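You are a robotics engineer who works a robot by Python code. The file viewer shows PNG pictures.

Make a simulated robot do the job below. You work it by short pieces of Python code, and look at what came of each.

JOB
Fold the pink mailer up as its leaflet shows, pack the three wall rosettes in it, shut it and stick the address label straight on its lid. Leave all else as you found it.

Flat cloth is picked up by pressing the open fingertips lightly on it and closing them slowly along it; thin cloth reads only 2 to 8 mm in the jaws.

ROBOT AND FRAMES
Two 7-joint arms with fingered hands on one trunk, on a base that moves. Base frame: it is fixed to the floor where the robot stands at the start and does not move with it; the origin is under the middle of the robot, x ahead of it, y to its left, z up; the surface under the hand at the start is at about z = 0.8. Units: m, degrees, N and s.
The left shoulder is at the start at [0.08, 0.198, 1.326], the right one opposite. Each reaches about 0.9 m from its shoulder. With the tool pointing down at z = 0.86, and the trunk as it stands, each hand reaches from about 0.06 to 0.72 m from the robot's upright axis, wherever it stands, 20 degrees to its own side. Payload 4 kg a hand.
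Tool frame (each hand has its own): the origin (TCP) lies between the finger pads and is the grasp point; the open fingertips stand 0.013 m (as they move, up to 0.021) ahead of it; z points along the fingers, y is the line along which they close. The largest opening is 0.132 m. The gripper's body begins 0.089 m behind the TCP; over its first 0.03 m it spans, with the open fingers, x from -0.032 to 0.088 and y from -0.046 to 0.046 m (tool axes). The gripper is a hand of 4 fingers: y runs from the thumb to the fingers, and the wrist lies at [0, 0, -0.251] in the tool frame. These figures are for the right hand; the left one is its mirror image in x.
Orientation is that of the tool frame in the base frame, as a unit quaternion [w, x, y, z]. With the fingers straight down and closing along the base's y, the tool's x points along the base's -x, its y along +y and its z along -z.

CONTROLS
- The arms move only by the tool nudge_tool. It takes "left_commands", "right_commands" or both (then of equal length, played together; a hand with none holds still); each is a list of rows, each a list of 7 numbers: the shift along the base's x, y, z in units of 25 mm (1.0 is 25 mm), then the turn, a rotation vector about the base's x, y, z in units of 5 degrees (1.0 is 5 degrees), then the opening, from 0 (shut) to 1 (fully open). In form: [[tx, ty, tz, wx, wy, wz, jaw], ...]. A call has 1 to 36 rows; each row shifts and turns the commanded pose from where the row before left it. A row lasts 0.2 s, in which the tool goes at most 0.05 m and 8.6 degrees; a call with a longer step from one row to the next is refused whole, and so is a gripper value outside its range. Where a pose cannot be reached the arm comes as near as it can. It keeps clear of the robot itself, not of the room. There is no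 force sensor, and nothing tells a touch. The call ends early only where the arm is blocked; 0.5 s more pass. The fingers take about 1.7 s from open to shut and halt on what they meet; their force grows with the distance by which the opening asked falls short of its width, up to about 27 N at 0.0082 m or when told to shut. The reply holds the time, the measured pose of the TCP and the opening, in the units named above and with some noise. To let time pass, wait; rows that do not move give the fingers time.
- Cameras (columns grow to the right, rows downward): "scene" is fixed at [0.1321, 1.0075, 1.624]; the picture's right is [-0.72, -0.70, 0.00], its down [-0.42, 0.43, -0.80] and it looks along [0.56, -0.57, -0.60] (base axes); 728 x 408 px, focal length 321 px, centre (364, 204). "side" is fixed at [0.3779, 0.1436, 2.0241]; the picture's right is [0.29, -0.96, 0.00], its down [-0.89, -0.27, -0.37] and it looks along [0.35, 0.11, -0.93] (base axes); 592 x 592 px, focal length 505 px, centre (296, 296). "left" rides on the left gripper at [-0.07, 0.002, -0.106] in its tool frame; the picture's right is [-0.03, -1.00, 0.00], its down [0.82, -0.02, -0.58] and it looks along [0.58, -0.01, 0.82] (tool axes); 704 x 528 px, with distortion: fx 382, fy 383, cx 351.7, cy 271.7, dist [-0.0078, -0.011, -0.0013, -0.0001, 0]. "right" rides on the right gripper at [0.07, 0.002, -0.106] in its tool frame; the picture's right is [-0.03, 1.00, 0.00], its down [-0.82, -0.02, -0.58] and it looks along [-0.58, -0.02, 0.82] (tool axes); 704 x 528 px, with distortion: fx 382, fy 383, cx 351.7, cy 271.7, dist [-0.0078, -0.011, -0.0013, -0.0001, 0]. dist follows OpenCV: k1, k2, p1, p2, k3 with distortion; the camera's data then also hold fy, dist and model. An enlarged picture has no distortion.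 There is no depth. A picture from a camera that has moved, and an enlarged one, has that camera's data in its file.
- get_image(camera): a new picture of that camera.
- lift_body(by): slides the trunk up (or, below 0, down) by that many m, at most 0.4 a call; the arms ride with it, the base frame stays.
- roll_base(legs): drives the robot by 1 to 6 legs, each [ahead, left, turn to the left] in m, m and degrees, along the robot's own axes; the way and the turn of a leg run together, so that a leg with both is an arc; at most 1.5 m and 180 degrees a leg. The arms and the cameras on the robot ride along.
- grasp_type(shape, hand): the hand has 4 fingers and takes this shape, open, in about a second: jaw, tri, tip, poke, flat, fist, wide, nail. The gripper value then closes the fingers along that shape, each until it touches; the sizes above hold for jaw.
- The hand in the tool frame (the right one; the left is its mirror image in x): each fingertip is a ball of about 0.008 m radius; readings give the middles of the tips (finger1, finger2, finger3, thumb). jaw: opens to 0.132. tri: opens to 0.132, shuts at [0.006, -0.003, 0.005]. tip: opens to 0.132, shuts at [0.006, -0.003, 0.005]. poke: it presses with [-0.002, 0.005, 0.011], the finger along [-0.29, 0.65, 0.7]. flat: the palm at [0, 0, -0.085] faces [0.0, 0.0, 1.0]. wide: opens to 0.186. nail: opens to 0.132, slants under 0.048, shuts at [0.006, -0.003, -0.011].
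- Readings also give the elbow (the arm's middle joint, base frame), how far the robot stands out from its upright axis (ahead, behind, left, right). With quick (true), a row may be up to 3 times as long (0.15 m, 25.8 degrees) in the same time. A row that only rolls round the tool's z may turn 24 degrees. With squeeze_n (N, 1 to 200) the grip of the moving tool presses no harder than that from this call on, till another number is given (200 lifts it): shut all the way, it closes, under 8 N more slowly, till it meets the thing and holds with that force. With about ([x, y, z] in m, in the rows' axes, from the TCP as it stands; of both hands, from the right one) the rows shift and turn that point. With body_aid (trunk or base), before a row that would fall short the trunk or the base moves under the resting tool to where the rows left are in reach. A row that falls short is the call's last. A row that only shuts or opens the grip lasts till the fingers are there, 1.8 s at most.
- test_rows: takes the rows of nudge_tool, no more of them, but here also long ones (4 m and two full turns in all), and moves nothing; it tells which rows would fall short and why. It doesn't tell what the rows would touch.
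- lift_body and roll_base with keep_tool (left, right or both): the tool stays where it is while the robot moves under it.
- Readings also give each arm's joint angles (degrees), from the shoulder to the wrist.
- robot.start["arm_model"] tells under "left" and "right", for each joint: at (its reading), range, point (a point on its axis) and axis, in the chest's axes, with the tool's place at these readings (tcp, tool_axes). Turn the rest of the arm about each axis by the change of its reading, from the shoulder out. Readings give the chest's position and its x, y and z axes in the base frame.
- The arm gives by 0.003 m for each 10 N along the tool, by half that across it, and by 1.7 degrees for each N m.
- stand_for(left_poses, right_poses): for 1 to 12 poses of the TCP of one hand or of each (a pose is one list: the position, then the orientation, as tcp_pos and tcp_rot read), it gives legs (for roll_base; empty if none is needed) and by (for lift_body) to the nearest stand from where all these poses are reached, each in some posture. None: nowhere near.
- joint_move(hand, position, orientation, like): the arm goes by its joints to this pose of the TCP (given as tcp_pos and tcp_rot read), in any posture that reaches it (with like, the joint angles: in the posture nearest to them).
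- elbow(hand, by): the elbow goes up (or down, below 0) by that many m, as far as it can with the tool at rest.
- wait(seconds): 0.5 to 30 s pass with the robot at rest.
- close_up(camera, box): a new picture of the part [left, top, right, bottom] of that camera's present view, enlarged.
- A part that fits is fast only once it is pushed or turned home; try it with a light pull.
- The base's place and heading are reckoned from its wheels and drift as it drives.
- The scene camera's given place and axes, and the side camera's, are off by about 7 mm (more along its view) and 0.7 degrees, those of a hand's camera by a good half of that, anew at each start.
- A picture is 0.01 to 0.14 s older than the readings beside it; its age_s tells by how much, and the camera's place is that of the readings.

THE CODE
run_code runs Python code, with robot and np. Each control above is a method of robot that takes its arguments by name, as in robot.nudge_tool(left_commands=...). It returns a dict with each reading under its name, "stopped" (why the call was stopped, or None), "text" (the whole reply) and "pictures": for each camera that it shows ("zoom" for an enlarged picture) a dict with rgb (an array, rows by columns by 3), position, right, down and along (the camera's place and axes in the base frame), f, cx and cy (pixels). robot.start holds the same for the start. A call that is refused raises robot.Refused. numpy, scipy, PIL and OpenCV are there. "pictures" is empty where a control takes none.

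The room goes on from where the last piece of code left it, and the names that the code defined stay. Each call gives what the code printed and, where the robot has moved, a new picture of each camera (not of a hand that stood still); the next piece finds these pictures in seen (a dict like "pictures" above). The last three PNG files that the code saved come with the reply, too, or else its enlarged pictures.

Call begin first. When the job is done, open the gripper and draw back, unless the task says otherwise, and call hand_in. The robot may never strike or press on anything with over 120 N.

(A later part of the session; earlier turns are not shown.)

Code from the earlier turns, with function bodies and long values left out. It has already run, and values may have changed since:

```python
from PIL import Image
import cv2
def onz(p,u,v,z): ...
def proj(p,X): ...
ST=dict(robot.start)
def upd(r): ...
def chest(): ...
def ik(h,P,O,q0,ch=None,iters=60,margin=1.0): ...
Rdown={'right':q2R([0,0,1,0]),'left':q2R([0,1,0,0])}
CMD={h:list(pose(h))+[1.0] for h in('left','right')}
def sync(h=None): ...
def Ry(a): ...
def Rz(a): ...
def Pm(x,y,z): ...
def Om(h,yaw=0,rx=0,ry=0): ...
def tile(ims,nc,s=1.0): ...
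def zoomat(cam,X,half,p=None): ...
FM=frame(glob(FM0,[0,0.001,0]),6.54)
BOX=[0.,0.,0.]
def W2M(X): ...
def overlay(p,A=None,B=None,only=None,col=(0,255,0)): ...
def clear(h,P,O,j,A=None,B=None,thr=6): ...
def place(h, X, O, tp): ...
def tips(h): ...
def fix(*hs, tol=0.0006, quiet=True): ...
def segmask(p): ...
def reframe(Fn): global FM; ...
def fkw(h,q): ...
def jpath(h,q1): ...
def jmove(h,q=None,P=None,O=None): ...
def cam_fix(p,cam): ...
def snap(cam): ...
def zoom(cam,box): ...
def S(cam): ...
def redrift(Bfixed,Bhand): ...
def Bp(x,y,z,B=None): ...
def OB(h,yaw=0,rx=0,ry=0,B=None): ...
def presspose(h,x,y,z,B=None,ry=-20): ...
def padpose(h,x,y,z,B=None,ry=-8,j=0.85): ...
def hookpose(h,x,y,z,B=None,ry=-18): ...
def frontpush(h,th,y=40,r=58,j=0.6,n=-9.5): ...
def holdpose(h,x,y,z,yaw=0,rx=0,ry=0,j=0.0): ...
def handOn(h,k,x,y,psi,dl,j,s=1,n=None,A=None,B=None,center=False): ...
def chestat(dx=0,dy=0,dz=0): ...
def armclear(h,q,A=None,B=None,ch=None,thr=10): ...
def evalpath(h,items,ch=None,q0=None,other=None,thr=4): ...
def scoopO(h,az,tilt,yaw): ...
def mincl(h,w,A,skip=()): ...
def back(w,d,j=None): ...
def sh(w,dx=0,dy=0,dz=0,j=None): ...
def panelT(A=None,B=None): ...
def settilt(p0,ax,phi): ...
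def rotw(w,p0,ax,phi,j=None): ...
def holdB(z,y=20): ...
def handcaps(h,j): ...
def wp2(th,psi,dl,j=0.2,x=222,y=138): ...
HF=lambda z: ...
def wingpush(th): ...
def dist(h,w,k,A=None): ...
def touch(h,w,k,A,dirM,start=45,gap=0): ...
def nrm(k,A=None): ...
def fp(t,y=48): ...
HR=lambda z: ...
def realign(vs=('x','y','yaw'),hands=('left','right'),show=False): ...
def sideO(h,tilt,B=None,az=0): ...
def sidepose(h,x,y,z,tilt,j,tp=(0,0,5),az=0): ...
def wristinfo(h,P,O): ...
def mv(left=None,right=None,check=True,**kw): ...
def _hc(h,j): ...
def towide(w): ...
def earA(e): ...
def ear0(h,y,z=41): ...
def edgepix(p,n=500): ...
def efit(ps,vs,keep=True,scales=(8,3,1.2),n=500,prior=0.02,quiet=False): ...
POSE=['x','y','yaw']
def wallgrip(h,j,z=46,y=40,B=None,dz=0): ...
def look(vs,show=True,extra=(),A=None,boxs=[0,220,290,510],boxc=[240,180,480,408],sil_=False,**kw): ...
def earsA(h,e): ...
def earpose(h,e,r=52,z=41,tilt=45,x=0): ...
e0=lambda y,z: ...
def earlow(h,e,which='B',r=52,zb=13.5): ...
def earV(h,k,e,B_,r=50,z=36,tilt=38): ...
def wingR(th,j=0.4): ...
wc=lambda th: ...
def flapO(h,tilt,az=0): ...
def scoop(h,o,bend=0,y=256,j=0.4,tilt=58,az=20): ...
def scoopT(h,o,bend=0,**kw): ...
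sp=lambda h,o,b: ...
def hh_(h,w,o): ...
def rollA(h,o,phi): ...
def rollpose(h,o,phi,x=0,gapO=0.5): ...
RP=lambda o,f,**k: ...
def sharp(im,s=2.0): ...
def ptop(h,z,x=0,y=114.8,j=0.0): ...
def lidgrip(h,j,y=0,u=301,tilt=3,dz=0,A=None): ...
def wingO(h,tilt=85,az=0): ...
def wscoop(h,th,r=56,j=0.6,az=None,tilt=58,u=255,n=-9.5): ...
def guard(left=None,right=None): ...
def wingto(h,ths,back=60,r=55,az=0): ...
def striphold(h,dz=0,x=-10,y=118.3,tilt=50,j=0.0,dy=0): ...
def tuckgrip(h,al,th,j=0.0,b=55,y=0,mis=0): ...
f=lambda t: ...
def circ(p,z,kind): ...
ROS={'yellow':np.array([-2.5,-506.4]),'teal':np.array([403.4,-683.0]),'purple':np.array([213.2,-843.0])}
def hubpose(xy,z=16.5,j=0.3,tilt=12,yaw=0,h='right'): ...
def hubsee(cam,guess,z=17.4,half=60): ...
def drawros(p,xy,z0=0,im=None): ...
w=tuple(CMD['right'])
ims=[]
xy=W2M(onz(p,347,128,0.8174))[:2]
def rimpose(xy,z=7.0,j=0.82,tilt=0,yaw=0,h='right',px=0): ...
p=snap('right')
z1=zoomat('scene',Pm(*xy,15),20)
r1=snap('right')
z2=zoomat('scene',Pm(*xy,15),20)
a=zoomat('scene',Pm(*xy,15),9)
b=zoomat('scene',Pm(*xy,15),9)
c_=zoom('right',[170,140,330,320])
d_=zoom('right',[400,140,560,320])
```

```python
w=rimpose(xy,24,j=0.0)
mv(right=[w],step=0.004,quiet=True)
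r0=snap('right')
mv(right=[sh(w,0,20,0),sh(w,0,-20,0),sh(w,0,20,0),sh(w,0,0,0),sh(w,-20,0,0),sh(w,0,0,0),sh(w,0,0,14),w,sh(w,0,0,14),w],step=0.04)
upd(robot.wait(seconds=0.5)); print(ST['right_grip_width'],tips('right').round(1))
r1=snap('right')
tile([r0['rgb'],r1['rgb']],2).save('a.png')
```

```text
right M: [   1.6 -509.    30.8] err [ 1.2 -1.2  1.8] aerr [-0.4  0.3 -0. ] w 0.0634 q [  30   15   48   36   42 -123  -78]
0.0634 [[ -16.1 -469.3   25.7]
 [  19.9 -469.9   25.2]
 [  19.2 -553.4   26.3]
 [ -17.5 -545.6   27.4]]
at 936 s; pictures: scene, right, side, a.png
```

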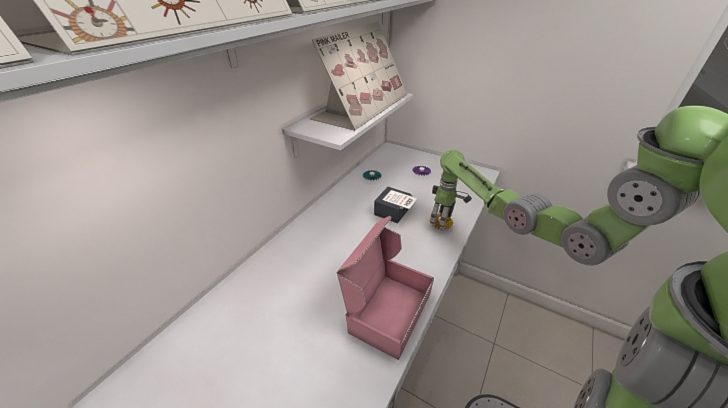

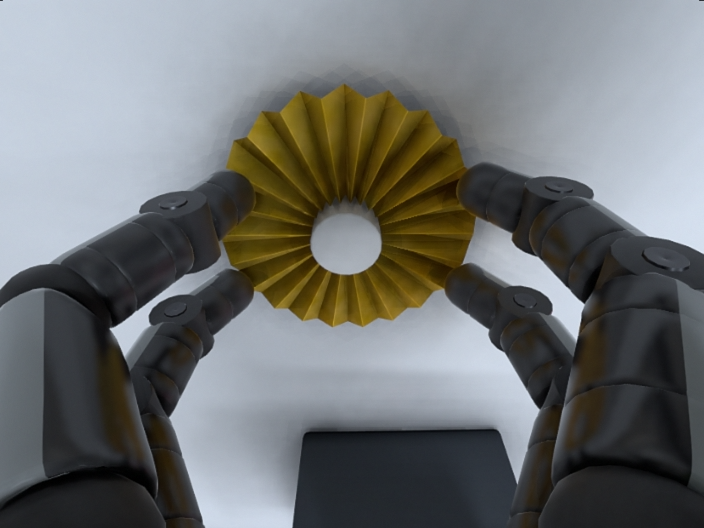

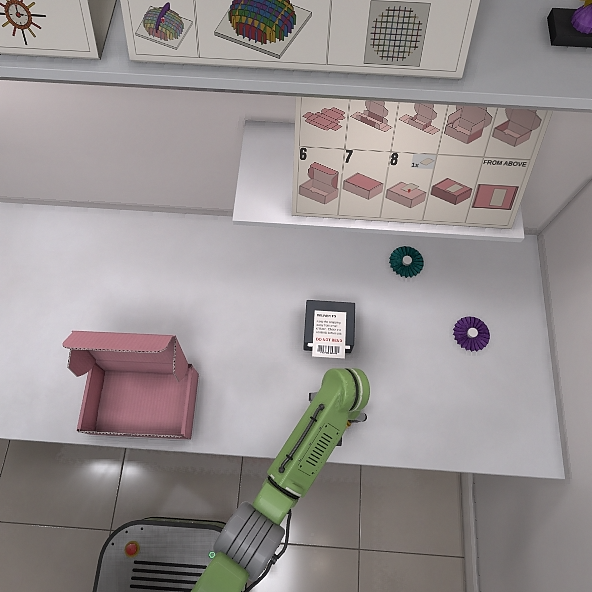

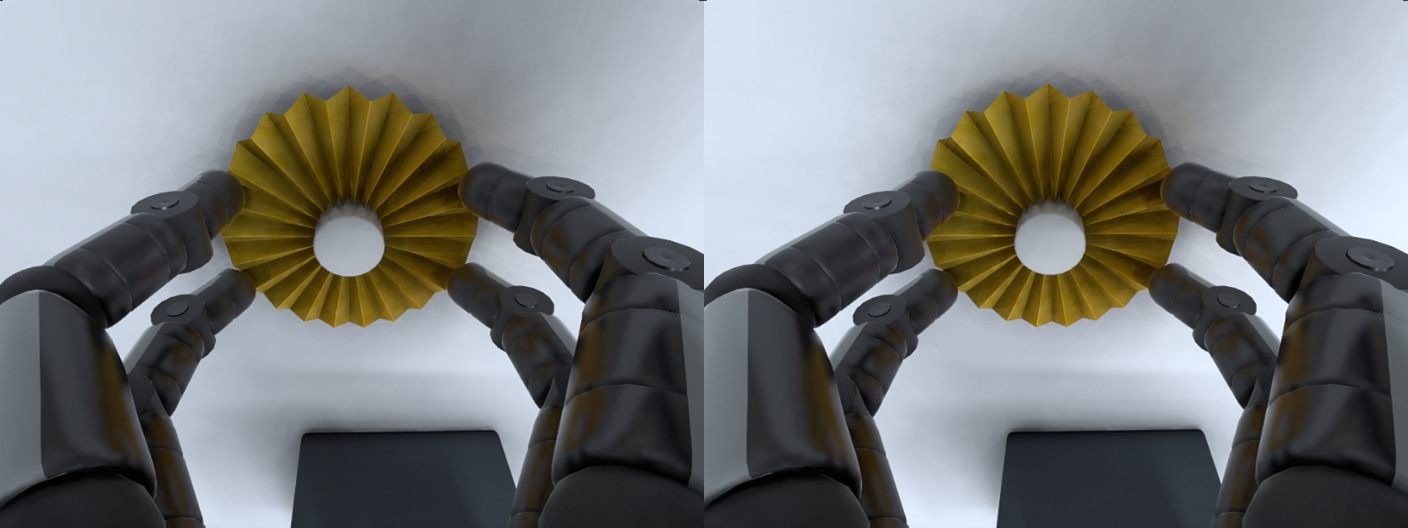

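```python
mv(right=[rimpose(xy,13,j=0.0)],step=0.004,quiet=True)
mv(right=[rimpose(xy,13,j=0.8)],jstep=0.3,quiet=True,squeeze_n=200)
mv(right=[rimpose(xy,30,j=0.8)],step=0.008,quiet=True); fix('right')
def hubfind(cam,guess,z=17.4):
    p=zoomat(cam,Pm(guess[0],guess[1],z),110); im=np.asarray(p['rgb']).astype(np.uint8); hsv=cv2.cvtColor(im,cv2.COLOR_RGB2HSV)
    u,v=proj(p,Pm(guess[0],guess[1],z))[0]
    m=(hsv[...,1]<60).astype(np.uint8); m=cv2.morphologyEx(m,cv2.MORPH_OPEN,np.ones((5,5)))
    n,lab=cv2.connectedComponents(m); l=lab[int(v),int(u)]; cs,_=cv2.findContours((lab==l).astype(np.uint8),cv2.RETR_EXTERNAL,cv2.CHAIN_APPROX_NONE)
    X=np.array([W2M(onz(p,a,b,0.8+z/1000)) for a,b in cs[0][:,0]])[:,:2]
    d=np.array(guess[:2])-W2M(p['position'])[:2]; d/=np.linalg.norm(d); n_=np.array([-d[1],d[0]])
    t=X@n_; rad=(t.max()-t.min())/2; cen=n_*(t.max()+t.min())/2+d*((X@d).max()-rad)
    return cen,rad,p
xy,rad,p=hubfind('right',xy); print(xy,rad)
mv(right=[rimpose(xy,6.5,j=0.8)],step=0.004,quiet=True)
for j in (0.68,0.64,0.61):
    mv(right=[rimpose(xy,6.5,j=j)],jstep=0.2,quiet=True); upd(robot.wait(seconds=0.6)); T=tips('right'); print(j,round(j*132,1),ST['right_grip_width'],np.linalg.norm(T[:,:2]-xy,axis=1).round(1),T[:,2].round(1))
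r0=snap('right')
mv(right=[rimpose(xy,22,j=0.61)],step=0.004,quiet=True); upd(robot.wait(seconds=0.6)); T=tips('right'); print(ST['right_grip_width'],np.linalg.norm(T[:,:2]-xy,axis=1).round(1),T[:,2].round(1))
r1=snap('right'); z2=zoomat('scene',Pm(*xy,15),10)
tile([r0['rgb'],r1['rgb'],drawros(p,xy),z2['rgb']],2).save('a.png')
```

```text
[  -0.8788 -507.7204] 11.626989511917003
0.68 89.8 0.0739 [46.1 45.7 44.6 45.5] [13.2 13.8 13.8 13.6]
0.64 84.5 0.0844 [53.2 54.3 52.4 52.3] [ 8.4 10.2  9.7  9.5]
0.61 80.5 0.0806 [52.8 52.1 51.2 51.8] [10.7  9.9 10.3  9.6]
0.0796 [50.7 52.2 51.8 51.1] [22.2 22.4 22.3 21.2]
at 957 s; pictures: scene, right, side, a.png
```

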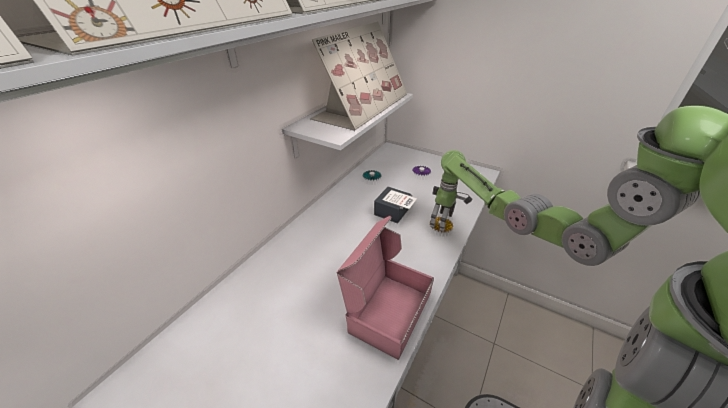

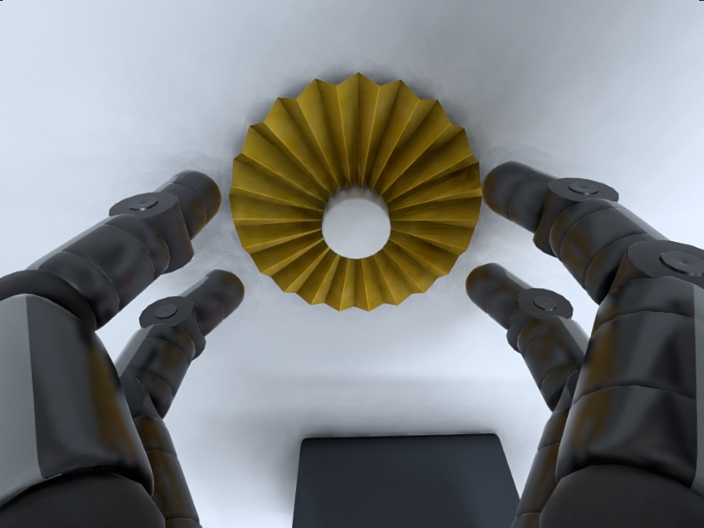

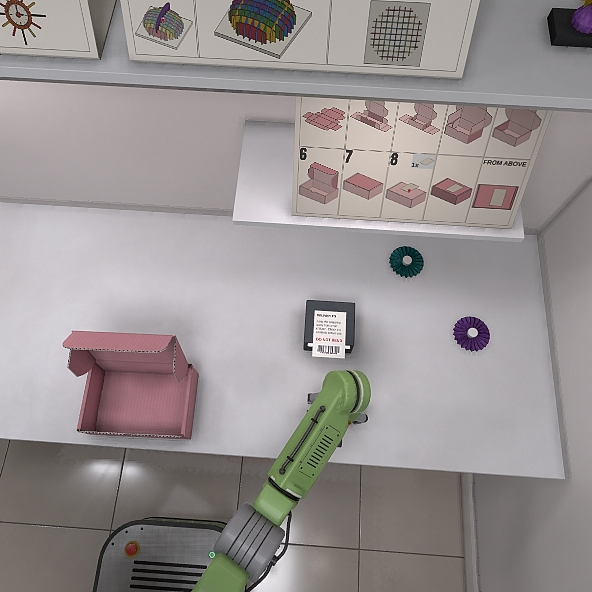

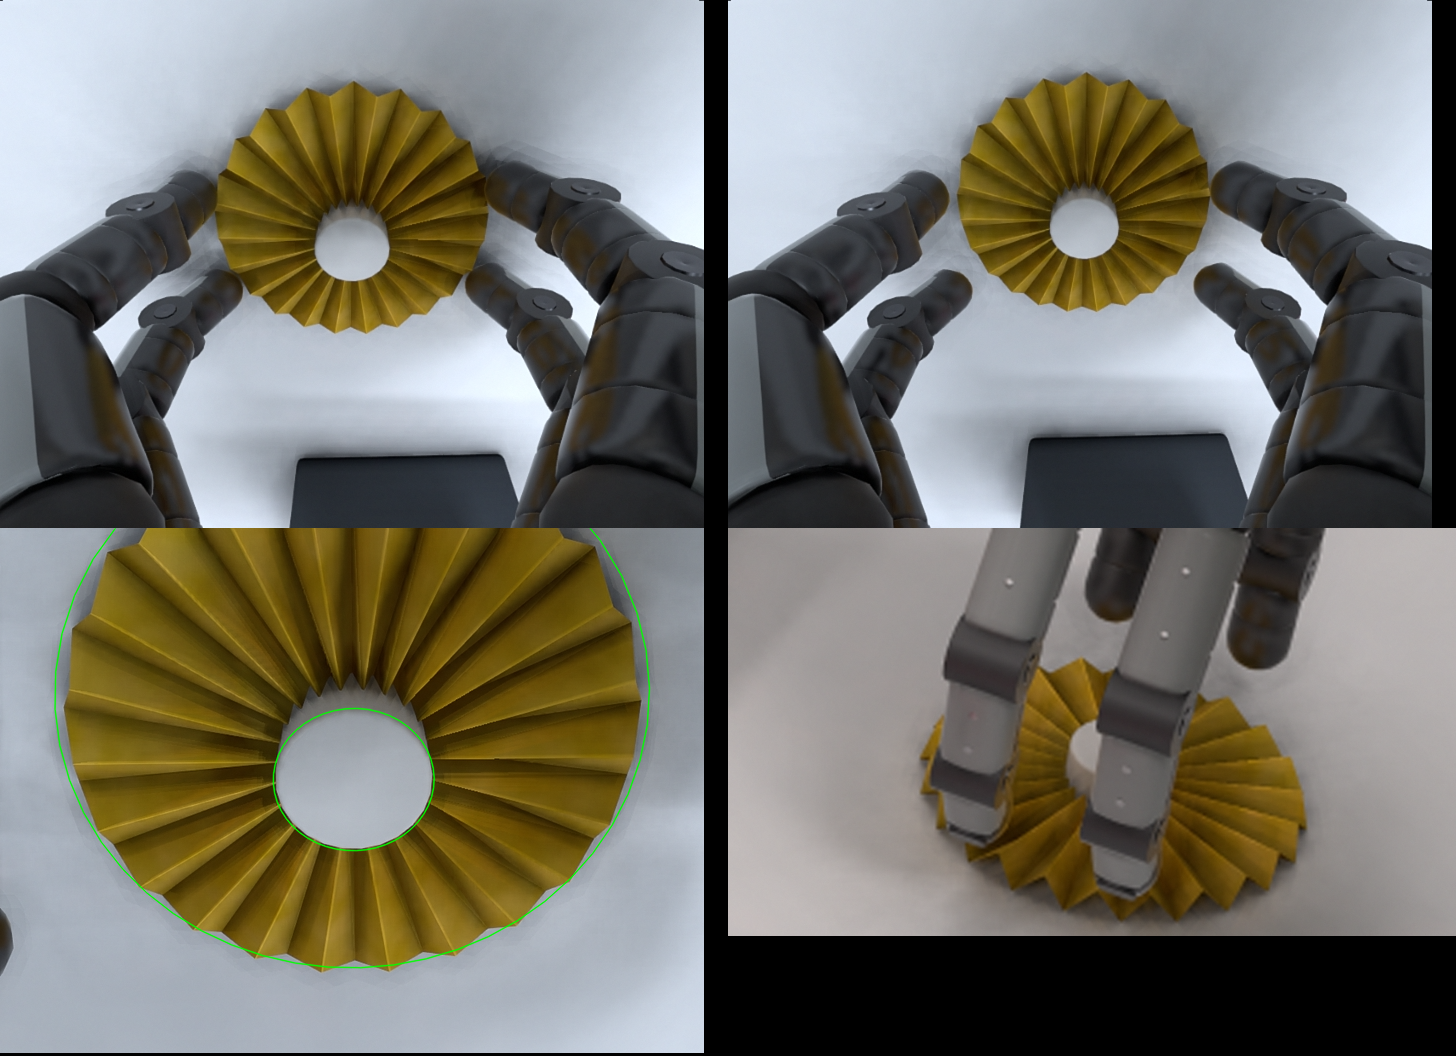

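```python
mv(right=[rimpose(xy,40,j=0.7)],step=0.01,quiet=True)
r=upd(robot.grasp_type(shape='nail',hand='right')); CMD['right'][2]=1.0
def nailpose(xy,z=18,j=0.28,tilt=8,yaw=0,h='right'):
    O=FM[1]@Rz(yaw)@Ry(-tilt)@Rdown[h]; return (place(h,(xy[0],xy[1],z),O,(18 if h=='right' else -18,0,-11)),O,j)
mv(right=[nailpose(xy,50)],step=0.01,jstep=0.4,quiet=True); fix('right')
xy,rad,p=hubfind('right',xy); print(xy,rad)
mv(right=[nailpose(xy,27)],step=0.008,quiet=True); fix('right')
for z in (21,18,16.5):
    mv(right=[nailpose(xy,z)],step=0.003,quiet=True); upd(robot.wait(seconds=0.5)); T=tips('right'); print(z,(T[[0,3]]-[*xy,0]).round(1).tolist())
mv(right=[nailpose(xy,16.5,j=0)],jstep=1,squeeze_n=5,quiet=True); upd(robot.wait(seconds=1)); T=tips('right'); print(ST['right_grip_width'],(T[[0,3]]-[*xy,0]).round(1).tolist())
r0=snap('right')
mv(right=[nailpose(xy,36,j=0)],step=0.006,quiet=True); upd(robot.wait(seconds=0.6)); T=tips('right'); print(ST['right_grip_width'],(T[[0,3]]-[*xy,0]).round(1).tolist())
r1=snap('right'); z2=zoomat('scene',Pm(*xy,20),10)
tile([r0['rgb'],r1['rgb'],z2['rgb']],2).save('a.png')
```

```text
[  -4.1044 -507.3968] 11.620928340273338
21 [[-1.0, 26.0, 21.3], [-1.2, -26.6, 21.3]]
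18 [[1.9, 24.0, 18.7], [1.7, -28.6, 18.7]]
16.5 [[-0.3, 24.6, 16.0], [-0.5, -28.0, 16.0]]
0.0091 [[-0.6, 15.6, 16.0], [-0.9, -17.9, 16.5]]
0.009 [[0.4, 16.6, 35.0], [0.2, -16.9, 35.5]]
at 971 s; pictures: scene, right, side, a.png
```

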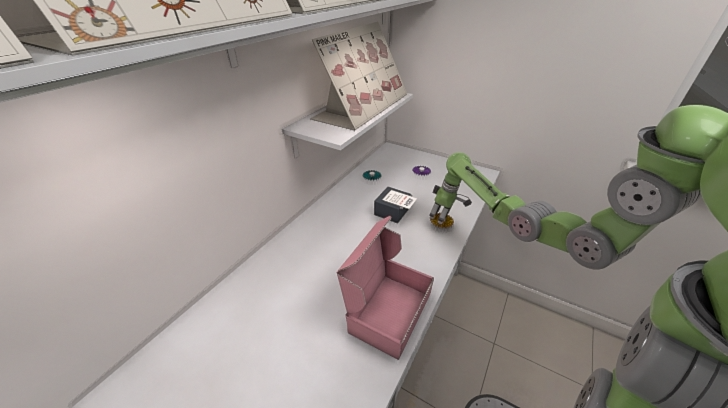

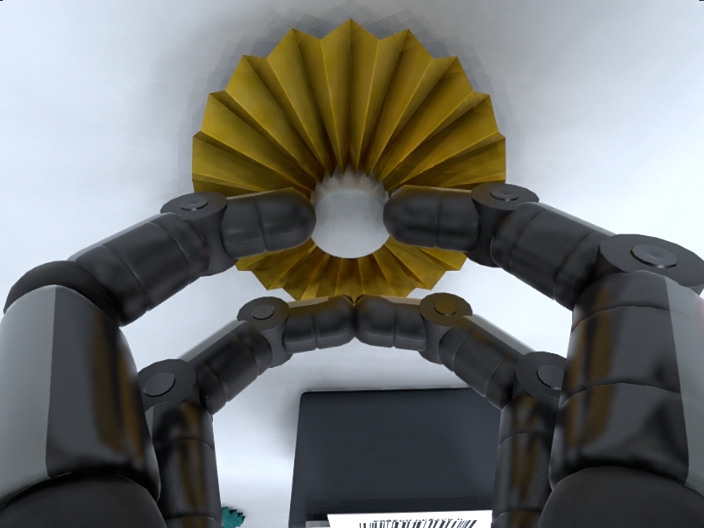

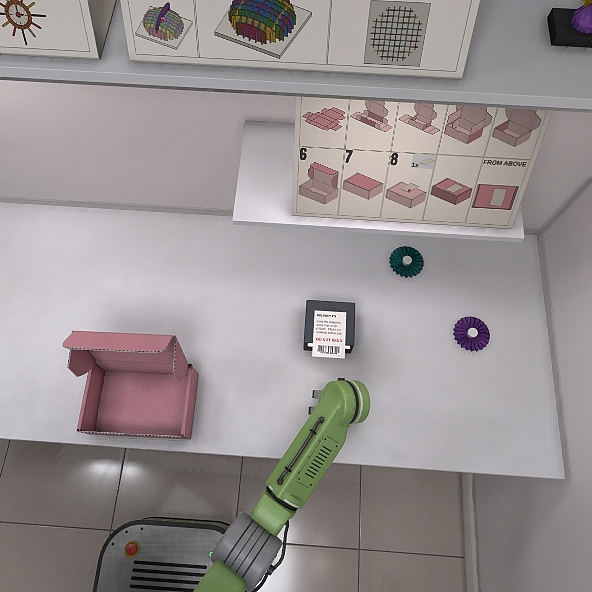

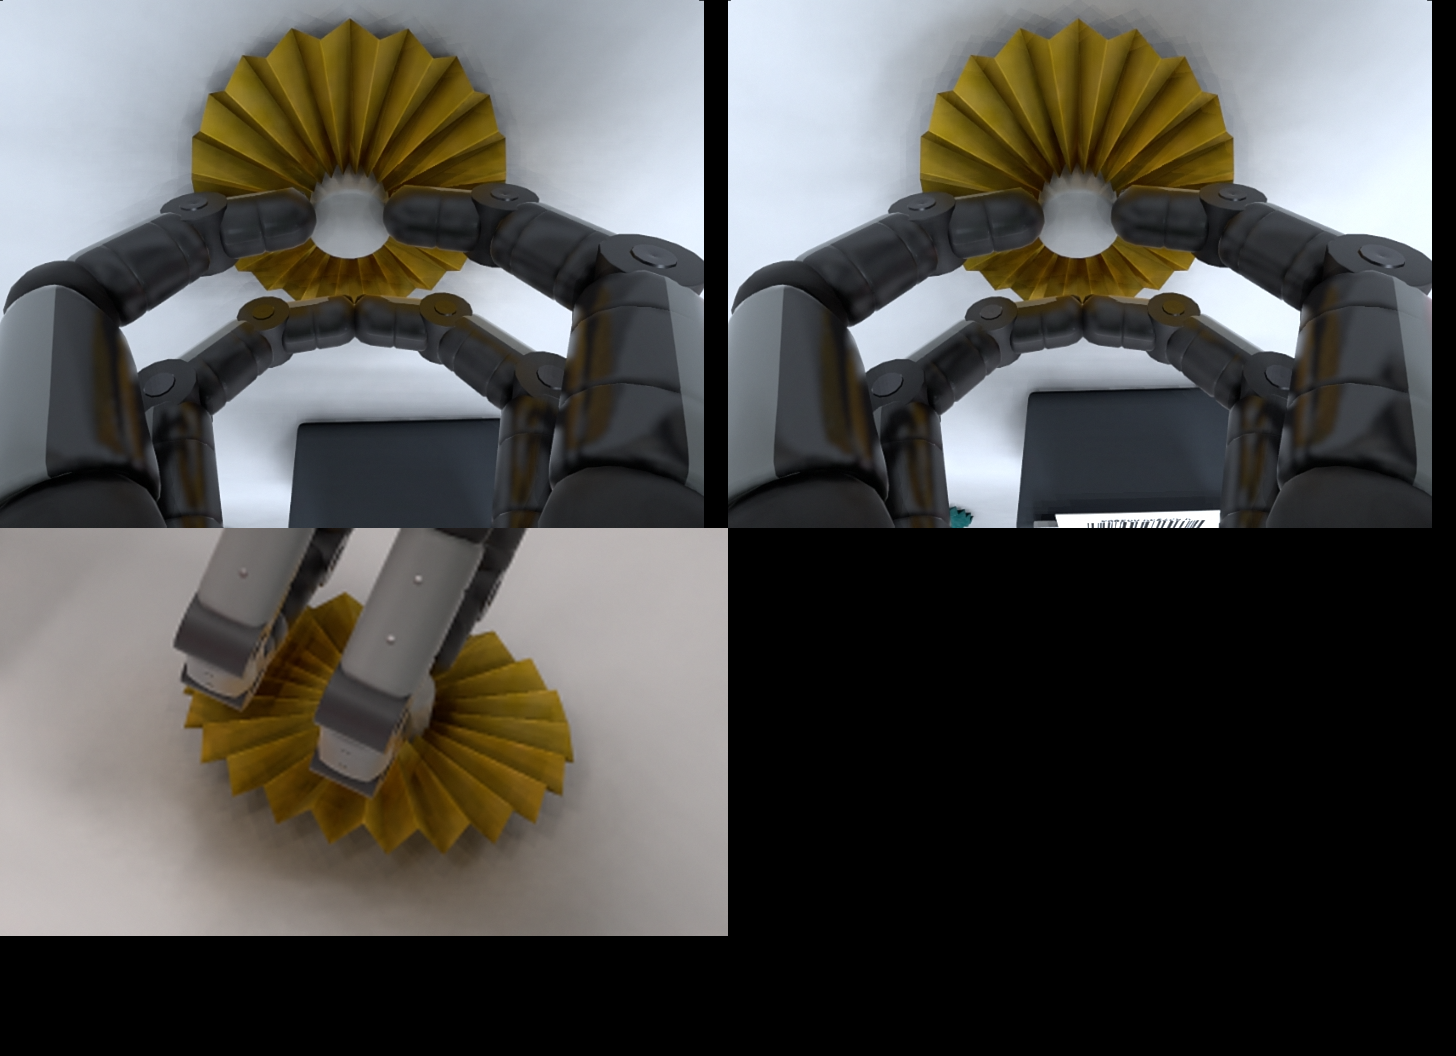

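```python
w=nailpose(xy,36,j=0)
mv(right=[sh(w,0,20,0),sh(w,0,-20,0),sh(w,0,20,0),sh(w,0,0,0),sh(w,-20,0,0),sh(w,0,0,0),sh(w,0,0,14),w,sh(w,0,0,14),w],step=0.04,quiet=True)
upd(robot.wait(seconds=0.5)); T=tips('right'); print(ST['right_grip_width'],(T[[0,3]]-[*xy,0]).round(1).tolist())
_hc0=_hc if '_hc0' not in globals() else _hc0
def _hc(h,j):
    caps=_hc0(h,j)
    if ST[h+'_shape']!='nail': return caps
    caps=[c for c in caps if c[0][:3] not in('tip','mid','pro')]
    tip=np.array([8+66*j,-11.]); dip=tip+22*np.array([np.sin(0.96),-np.cos(0.96)]); m=np.array([30,-89.]); d=np.linalg.norm(dip-m); u=(dip-m)/d
    a=(48**2-31**2+d*d)/2/d; pip=m+a*u+np.sqrt(48**2-a*a)*np.array([u[1],-u[0]])
    for sx in(1,-1):
        for sy in(1,-1):
            pt=lambda a:np.array([18*sx,a[0]*sy,a[1]],float); n='%s%s'%('+' if sx>0 else '-','+' if sy>0 else '-')
            caps+=[('tip'+n,pt(tip),pt(dip),8.2),('mid'+n,pt(dip),pt(pip),9.5),('prox'+n,pt(pip),pt(m),11)]
    return caps
ps=look(list(POSE)+['lid','tuck','wL','wR'],prior=0.4,boxc=[240,160,480,388])
for (x,y,yaw) in [(0,46,-30),(-4,46,-35),(0,-46,30),(-4,-46,35),(0,0,0)]:
    print(x,y,yaw,[clear('right',*nailpose(Bp(x,y,0),z,j=0.22,yaw=yaw+BOX[2]),thr=14) for z in (19,70,120)])
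```

```text
0.009 [[0.0, 13.6, 36.1], [-0.4, -18.7, 35.7]]
{'x': -12.3, 'y': -53.9, 'yaw': 1.0, 'lid': -8.6, 'tuck': 56.6, 'wL': 91.7, 'wR': 88.4} median px 0.67
0 46 -30 [{'base': ('tip++', 8.2), 'B': ('prox-+', 11.9), 'eBL': ('prox++', 9.0), 'oL': ('prox++', 7.3), 'sL': ('prox++', 9.5), 'iL': ('prox++', 0.8), 'table': ('tip++', 10.8)}, {'wL': ('prox++', 7.7)}, {'tuck': ('blk', 11.8), 'wL': ('prox++', -5.6)}]
-4 46 -35 [{'base': ('tip++', 8.2), 'B': ('prox-+', 13.1), 'eBL': ('prox++', 11.3), 'oL': ('prox++', 9.6), 'sL': ('prox++', 11.1), 'iL': ('prox++', 3.1), 'table': ('tip++', 10.8)}, {'wL': ('prox++', 8.2)}, {'wL': ('prox++', -3.4)}]
0 -46 30 [{'base': ('tip++', 8.2), 'B': ('prox--', 11.9), 'eBR': ('prox+-', 4.0), 'oR': ('prox+-', 7.3), 'sR': ('prox+-', 9.5), 'iR': ('prox+-', 0.8), 'table': ('tip++', 10.8)}, {'wR': ('prox+-', 8.8)}, {'tuck': ('blk', 11.8), 'wR': ('prox+-', -1.7)}]
-4 -46 35 [{'base': ('tip++', 8.2), 'B': ('prox--', 13.1), 'eBR': ('prox+-', 6.3), 'oR': ('prox+-', 9.6), 'sR': ('prox+-', 11.1), 'iR': ('prox+-', 3.1), 'table': ('tip++', 10.8)}, {'wR': ('prox+-', 9.6)}, {'wR': ('prox+-', 0.5)}]
0 0 0 [{'base': ('tip++', 8.2), 'table': ('tip++', 10.8)}, {}, {'tuck': ('blk', 7.6)}]
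at 974 s; pictures: scene, side, a.png
```

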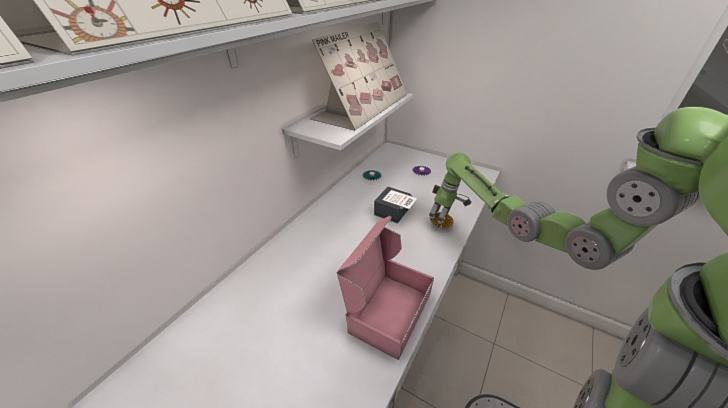

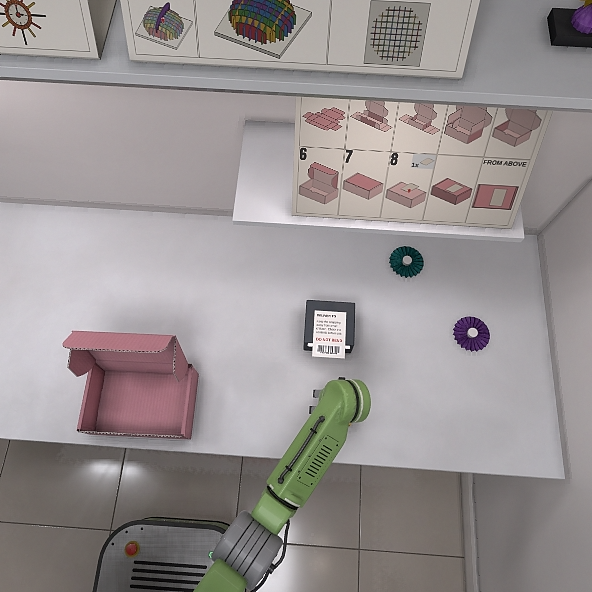

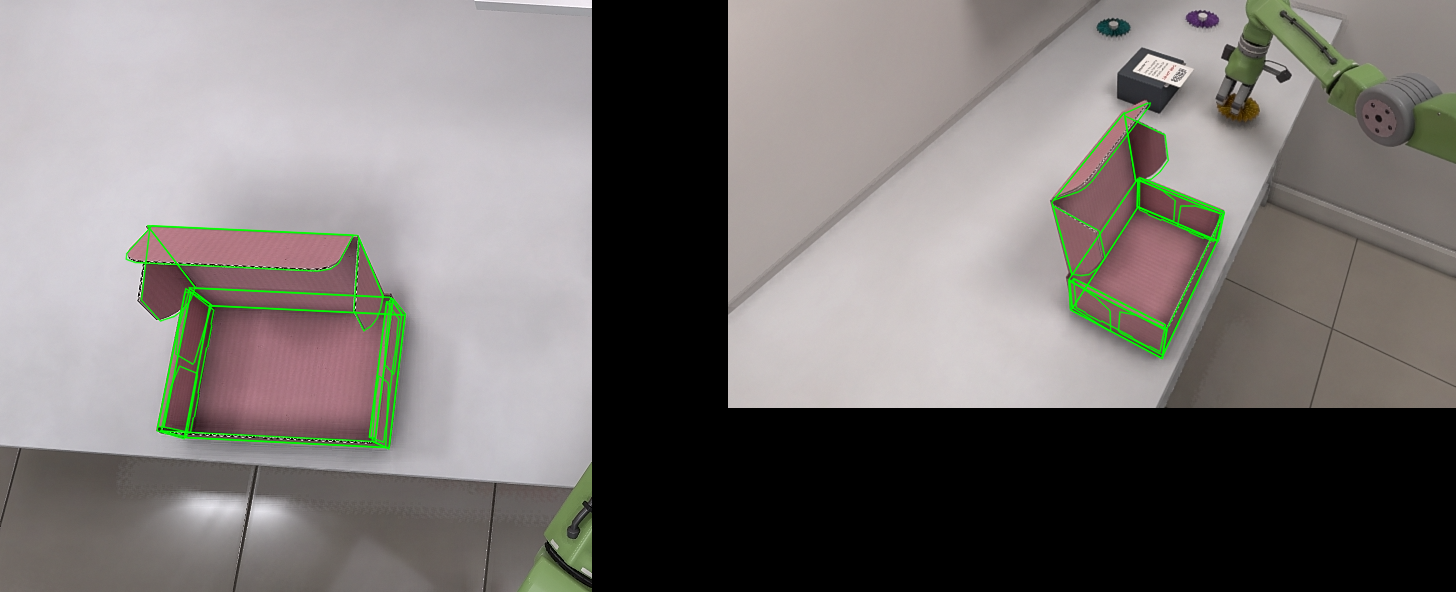

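```python
def inbox(x,y,z,yaw=0,j=0.0): return nailpose(Bp(x,y,0),z,j=j,yaw=yaw+BOX[2])
def carry_in(x,y,yaw,zrel):
    ws=[inbox(-50,-260,122),inbox(-50,-110,122),inbox(-45,0,122),inbox(-14,0,110),inbox(-10,0,zrel+40),inbox(x,y,zrel+25,yaw)]
    evalpath('right',[(i,(w[0],w[1],0.15),None) for i,w in enumerate(ws)],thr=8)
    return ws
ws=carry_in(-3,45,-35,19)
mv(right=[nailpose(xy+[-20,20],90,j=0)]+ws,step=0.016,astep=5)
fix('right')
Image.fromarray(overlay(snap('right'))).save('a.png')
```

```text
0 [10, -25, 82, 59, 54, -138, -47] ok {}  
1 [-13, -26, 85, 55, 49, -136, -28] ok {}  
2 [-27, -14, 81, 45, 45, -133, -16] ok {}  
3 [-25, -6, 74, 41, 43, -129, -20] ok {}  
4 [-25, -5, 66, 43, 37, -120, -25] ok {}  
5 [-31, 4, 63, 31, 32, -117, 13] ok {'sL': ('prox++', 6.3), 'iL': ('prox++', 6.3)}  
right M: [ -0.3 -20.2  35.5] err [-0.3 -0.5 -0.1] aerr [-0.2 -0.1  0.1] w 0.0082 q [ -30    2   67   27   31 -115   12]
at 985 s; pictures: scene, right, side, a.png
```

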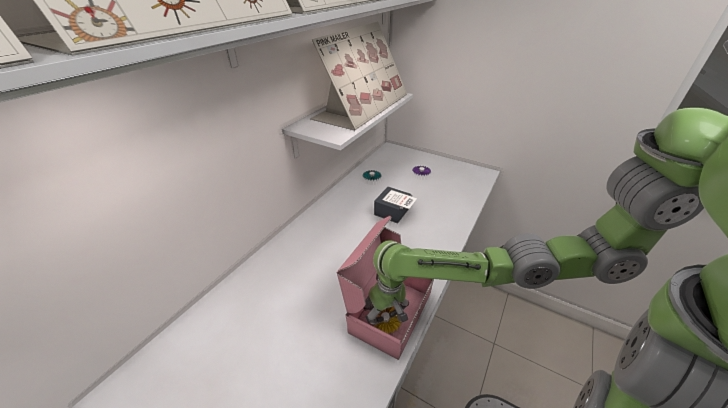

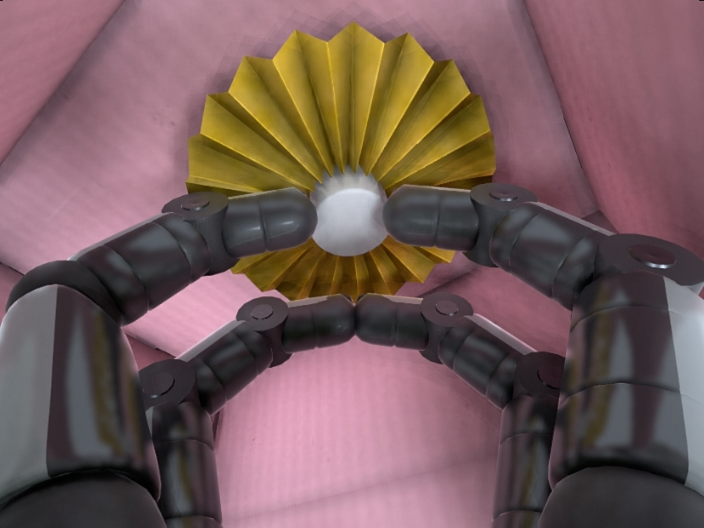

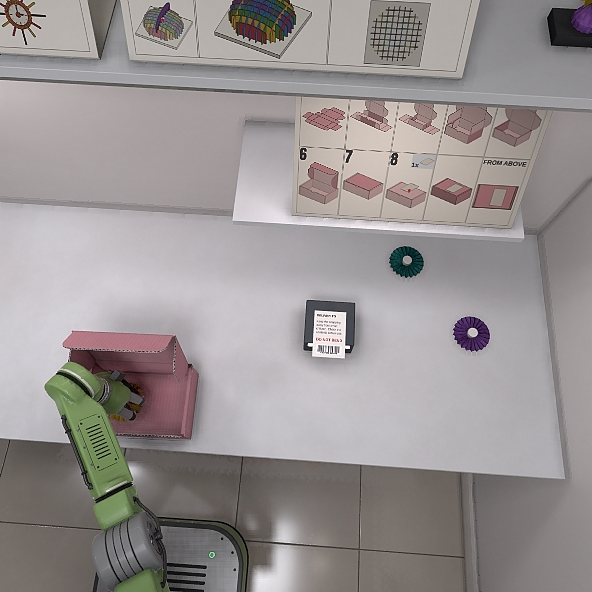

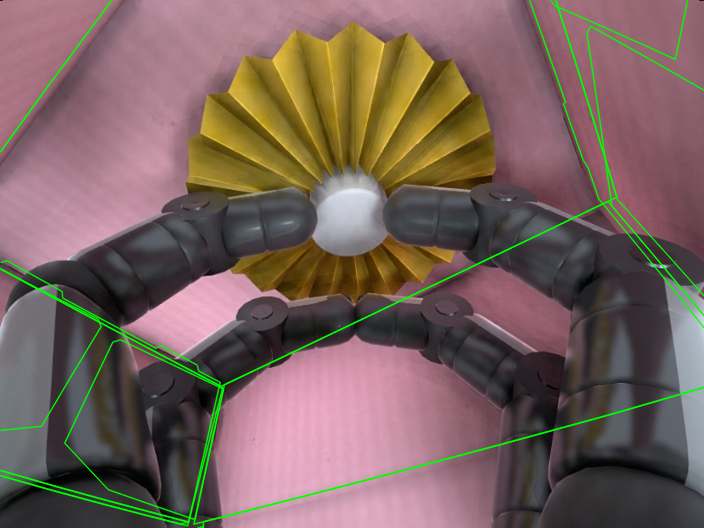

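```python
def release_out(x,y,yaw,zrel):
    mv(right=[inbox(x,y,zrel,yaw)],step=0.005,quiet=True)
    mv(right=[inbox(x,y,zrel,yaw,0.22)],jstep=0.3,quiet=True); upd(robot.wait(seconds=0.5))
    mv(right=[inbox(x,y*0.95,zrel+22,yaw,0.22),inbox(-10,0,zrel+45,0,0.22),inbox(-14,0,110,0,0.22),inbox(-45,0,122,0,0.22)],step=0.012,astep=5)
release_out(-3,45,-35,20)
r1=snap('right')
mv(right=[inbox(-50,-110,122,0,0.28),inbox(-50,-300,122,0,0.28)],step=0.03)
ps=look(list(POSE),prior=0.4,boxc=[240,160,480,388],show=False)
tile([r1['rgb'],overlay(ps[0])],2).save('a.png')
```

```text
right M: [-36.9 -54.1 114.7] err [1.  0.2 1.1] aerr [-0.4 -0.  -0.1] w 0.0281 q [ -27  -16   87   39   42 -128  -19]
right M: [ -37.5 -354.9  114.2] err [ 0.2 -0.5  0.6] aerr [-0.3  0.2 -0.1] w 0.0353 q [  16  -24   87   52   53 -136  -55]
{'x': -12.1, 'y': -53.9, 'yaw': 1.1} median px 0.68
at 995 s; pictures: scene, right, side, a.png
```

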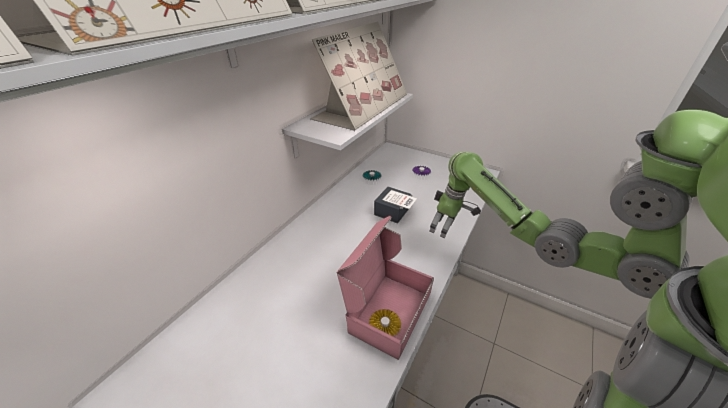

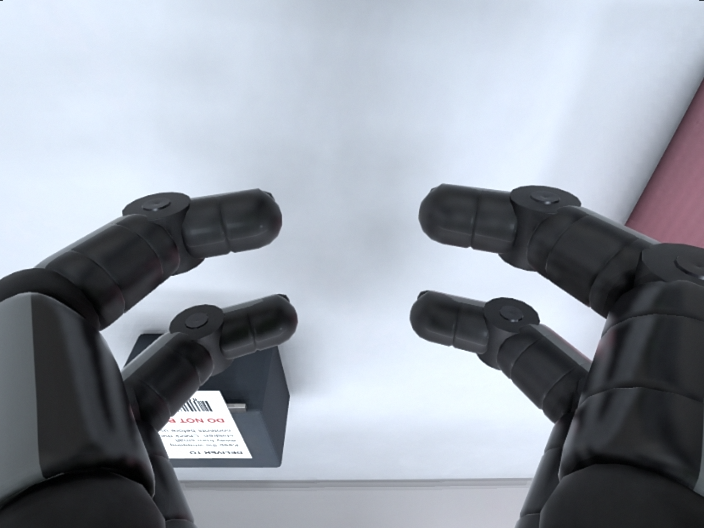

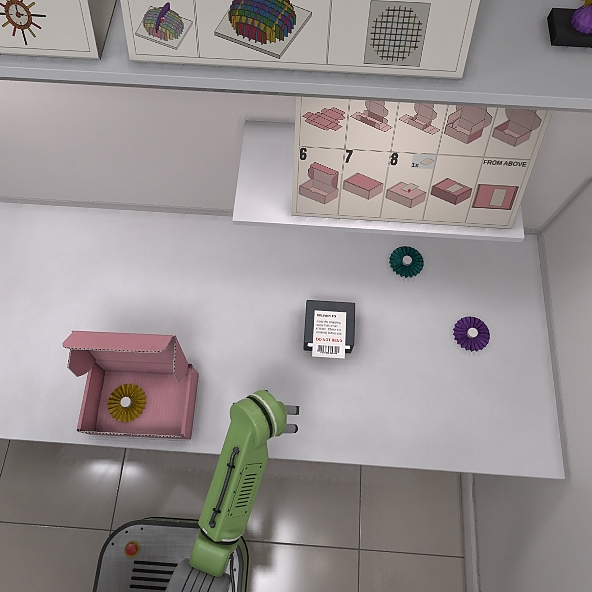

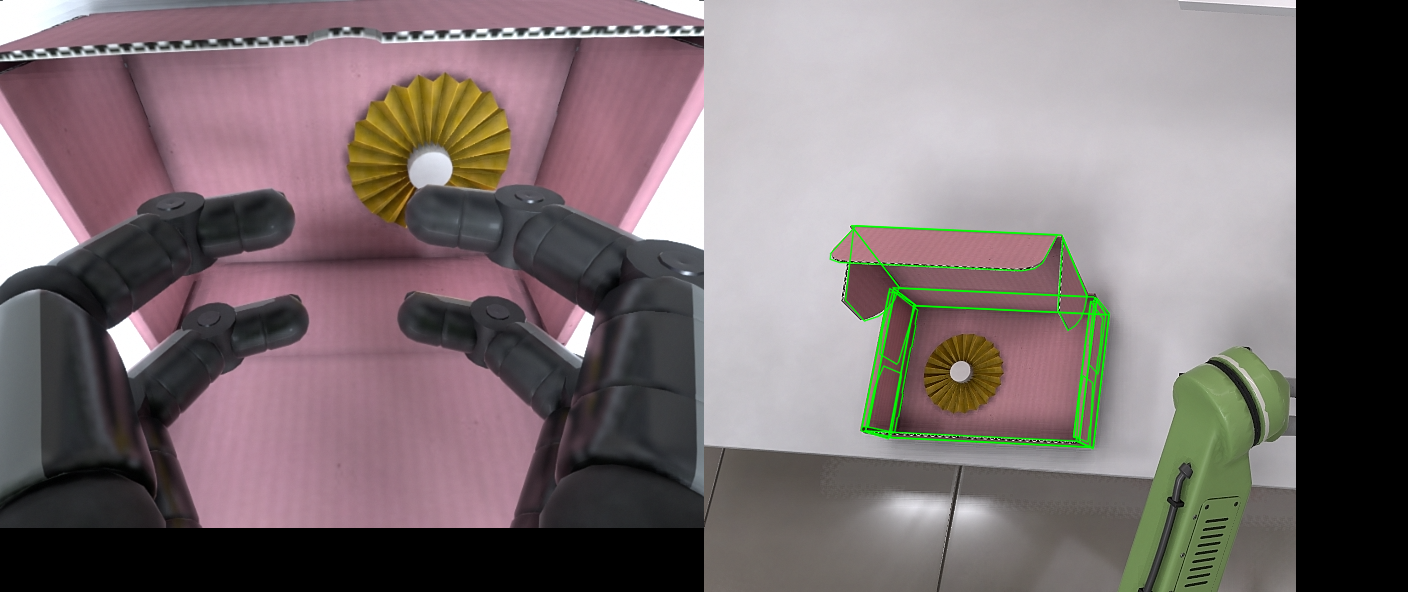

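```python
ps_=snap('side')
for z in (0.25,0.3,0.35): print(z,W2M(onz(ps_,160,517,z)).round(0),W2M(onz(ps_,247,560,z)).round(0),W2M(onz(ps_,95,560,z)).round(0))
c,Rc=chest(); print(W2M(c),ST['stands out'],ST['trunk travel left (down, up)'])
print('table right end',W2M(onz(ps_,565,478,0.8)),W2M(onz(ps_,538,235,0.8)),'wall foot',W2M(onz(ps_,465,520,0.0)))
for cx in (-526,-490,-470):
  for cz in (250,330):
    ch=(Pm(cx,-530,cz),Rc); out=[]
    for nm,w in [('teal50',hubpose(ROS['teal'],17,tilt=50)),('teal58',hubpose(ROS['teal'],17,tilt=58)),('pur8',nailpose(ROS['purple'],17)),('pur20',nailpose(ROS['purple'],17,tilt=20))]:
        q,e=ik('right',w[0],w[1],[0,30,30,30,30,-100,-50],ch,iters=150); out.append((nm,q.round().astype(int).tolist(),round(e*1000)))
    print(cx,cz,out)
```

```text
0.25 [-286.    5. -550.] [-390. -287. -550.] [-422.  187. -550.]
0.3 [-283.   -8. -500.] [-385. -291. -500.] [-415.  170. -500.]
0.35 [-281.  -20. -450.] [-379. -295. -450.] [-409.  152. -450.]
[-528.3979  -50.2574  470.3   ] [0.517, 0.275, 0.707, 0.379] [-0.69, 0.15]
table right end [ -116.1216 -1036.2603     0.    ] [  510.527  -1043.7941     0.    ] wall foot [ -235.9052 -1050.9389  -800.    ]
-526 250 [('teal50', [-4, 74, -6, 32, 11, -57, -70], 24), ('teal58', [-4, 83, -12, 19, 3, -36, -73], 3), ('pur8', [10, 91, -12, 19, 36, -108, -66], 7), ('pur20', [11, 55, 31, 24, 39, -110, -65], 0)]
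-526 330 [('teal50', [-4, 66, -6, 34, 9, -50, -72], 35), ('teal58', [-4, 84, -17, 9, -4, -21, -74], 21), ('pur8', [10, 84, -12, 19, 31, -97, -70], 10), ('pur20', [11, 50, 26, 26, 34, -100, -70], 0)]
-490 250 [('teal50', [-4, 66, 10, 23, 11, -58, -69], 0), ('teal58', [-4, 53, 19, 32, 9, -54, -70], 0), ('pur8', [11, 62, 27, 17, 43, -122, -58], 0), ('pur20', [12, 41, 44, 30, 44, -119, -60], 0)]
-490 330 [('teal50', [-4, 74, -6, 18, 5, -42, -72], 0), ('teal58', [-4, 54, 9, 29, 4, -41, -72], 0), ('pur8', [11, 57, 22, 19, 38, -111, -64], 0), ('pur20', [12, 36, 39, 33, 38, -108, -66], 0)]
-470 250 [('teal50', [-4, 55, 21, 30, 14, -66, -67], 0), ('teal58', [-4, 45, 25, 38, 11, -59, -69], 0), ('pur8', [11, 53, 37, 20, 47, -128, -55], 0), ('pur20', [12, 35, 50, 34, 47, -123, -58], 0)]
-470 330 [('teal50', [-4, 54, 13, 29, 10, -54, -70], 0), ('teal58', [-4, 44, 18, 36, 6, -47, -71], 0), ('pur8', [11, 47, 33, 23, 41, -117, -61], 0), ('pur20', [12, 29, 45, 37, 40, -112, -65], 0)]
at 995 s; pictures: none, as the robot has not moved
```

```python
for cz in (380,420,460):
    ch=(Pm(-473,-530,cz),Rc); out=[]
    for nm,w in [('teal50',hubpose(ROS['teal'],17,tilt=50)),('teal55',hubpose(ROS['teal'],17,tilt=55)),('pur8',nailpose(ROS['purple'],17))]:
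        q,e=ik('right',w[0],w[1],[0,30,30,30,30,-100,-50],ch,iters=150); out.append((nm,q.round().astype(int).tolist(),round(e*1000)))
    print(cz,out)
shL=W2M(c+Rc@np.array([0.077,0.197,0]))
mv(left=[rotw(tuple(CMD['left']),shL,[0,0,1],14)],right=[(Pm(-60,-300,140),Om('right',0,0,-10),0.28)],step=0.03)
BASE_A=list(ST['robot x, y, heading']); print(BASE_A)
r=upd(robot.roll_base(legs=[[0.0,-0.48,0],[0.052,0,0]])); print(r['stopped'],r['robot x, y, heading'])
upd(robot.wait(seconds=2)); sync(); print(W2M(chest()[0]),W2M(CMD['right'][0]),W2M(CMD['left'][0]))
```

```text
380 [('teal50', [-4, 62, 1, 22, 5, -41, -72], 0), ('teal55', [-4, 53, 7, 29, 3, -39, -72], 0), ('pur8', [11, 48, 26, 23, 36, -108, -66], 0)]
420 [('teal50', [-4, 70, -12, 19, 0, -31, -73], 8), ('teal55', [-4, 68, -12, 19, -5, -23, -72], 0), ('pur8', [11, 49, 20, 22, 33, -101, -70], 0)]
460 [('teal50', [-4, 74, -16, 10, -3, -21, -75], 28), ('teal55', [-4, 59, -8, 25, -3, -24, -73], 20), ('pur8', [11, 54, 11, 20, 29, -91, -74], 0)]
GUARD J2 right 0 [   9.  -36.   94.   60.   54. -138.  -45.]
Traceback (most recent call last):
  File "code160", line 7, in <module>
    mv(left=[rotw(tuple(CMD['left']),shL,[0,0,1],14)],right=[(Pm(-60,-300,140),Om('right',0,0,-10),0.28)],step=0.03)
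    ~~^^^^^^^^^^^^^^^^^^^^^^^^^^^^^^^^^^^^^^^^^^^^^^^^^^^^^^^^^^^^^^^^^^^^^^^^^^^^^^^^^^^^^^^^^^^^^^^^^^^^^^^^^^^^^^
  File "code63", line 18, in mv
    if not guard(left,right): raise Stop('guard')
                              ^^^^^^^^^^^^^^^^^^^
Stop: guard
at 995 s; pictures: none, as the robot has not moved
```

```python
mv(left=[rotw(tuple(CMD['left']),shL,[0,0,1],14)],step=0.03)
BASE_A=list(ST['robot x, y, heading']); print(BASE_A)
r=upd(robot.roll_base(legs=[[0.0,-0.48,0],[0.052,0,0]])); print(r['stopped'],r['robot x, y, heading'])
upd(robot.wait(seconds=2)); sync(); print(W2M(chest()[0]),W2M(CMD['right'][0]),W2M(CMD['left'][0]))
```

```text
left M: [-290.6  540.5  161.1] err [-0.5 -0.7  0.2] aerr [ 0.   0.2 -0. ] w 0.0386 q [  92   -5   82   23  114 -152  -33]
[-0.0428, 0.4278, 12.7]
None [0.1135, -0.0445, 13.0]
[-473.2237 -545.6742  473.7   ] [  19.8495 -846.9642  115.    ] [-238.7831   46.8342  160.    ]
at 1002 s; pictures: scene, right, left, side
```

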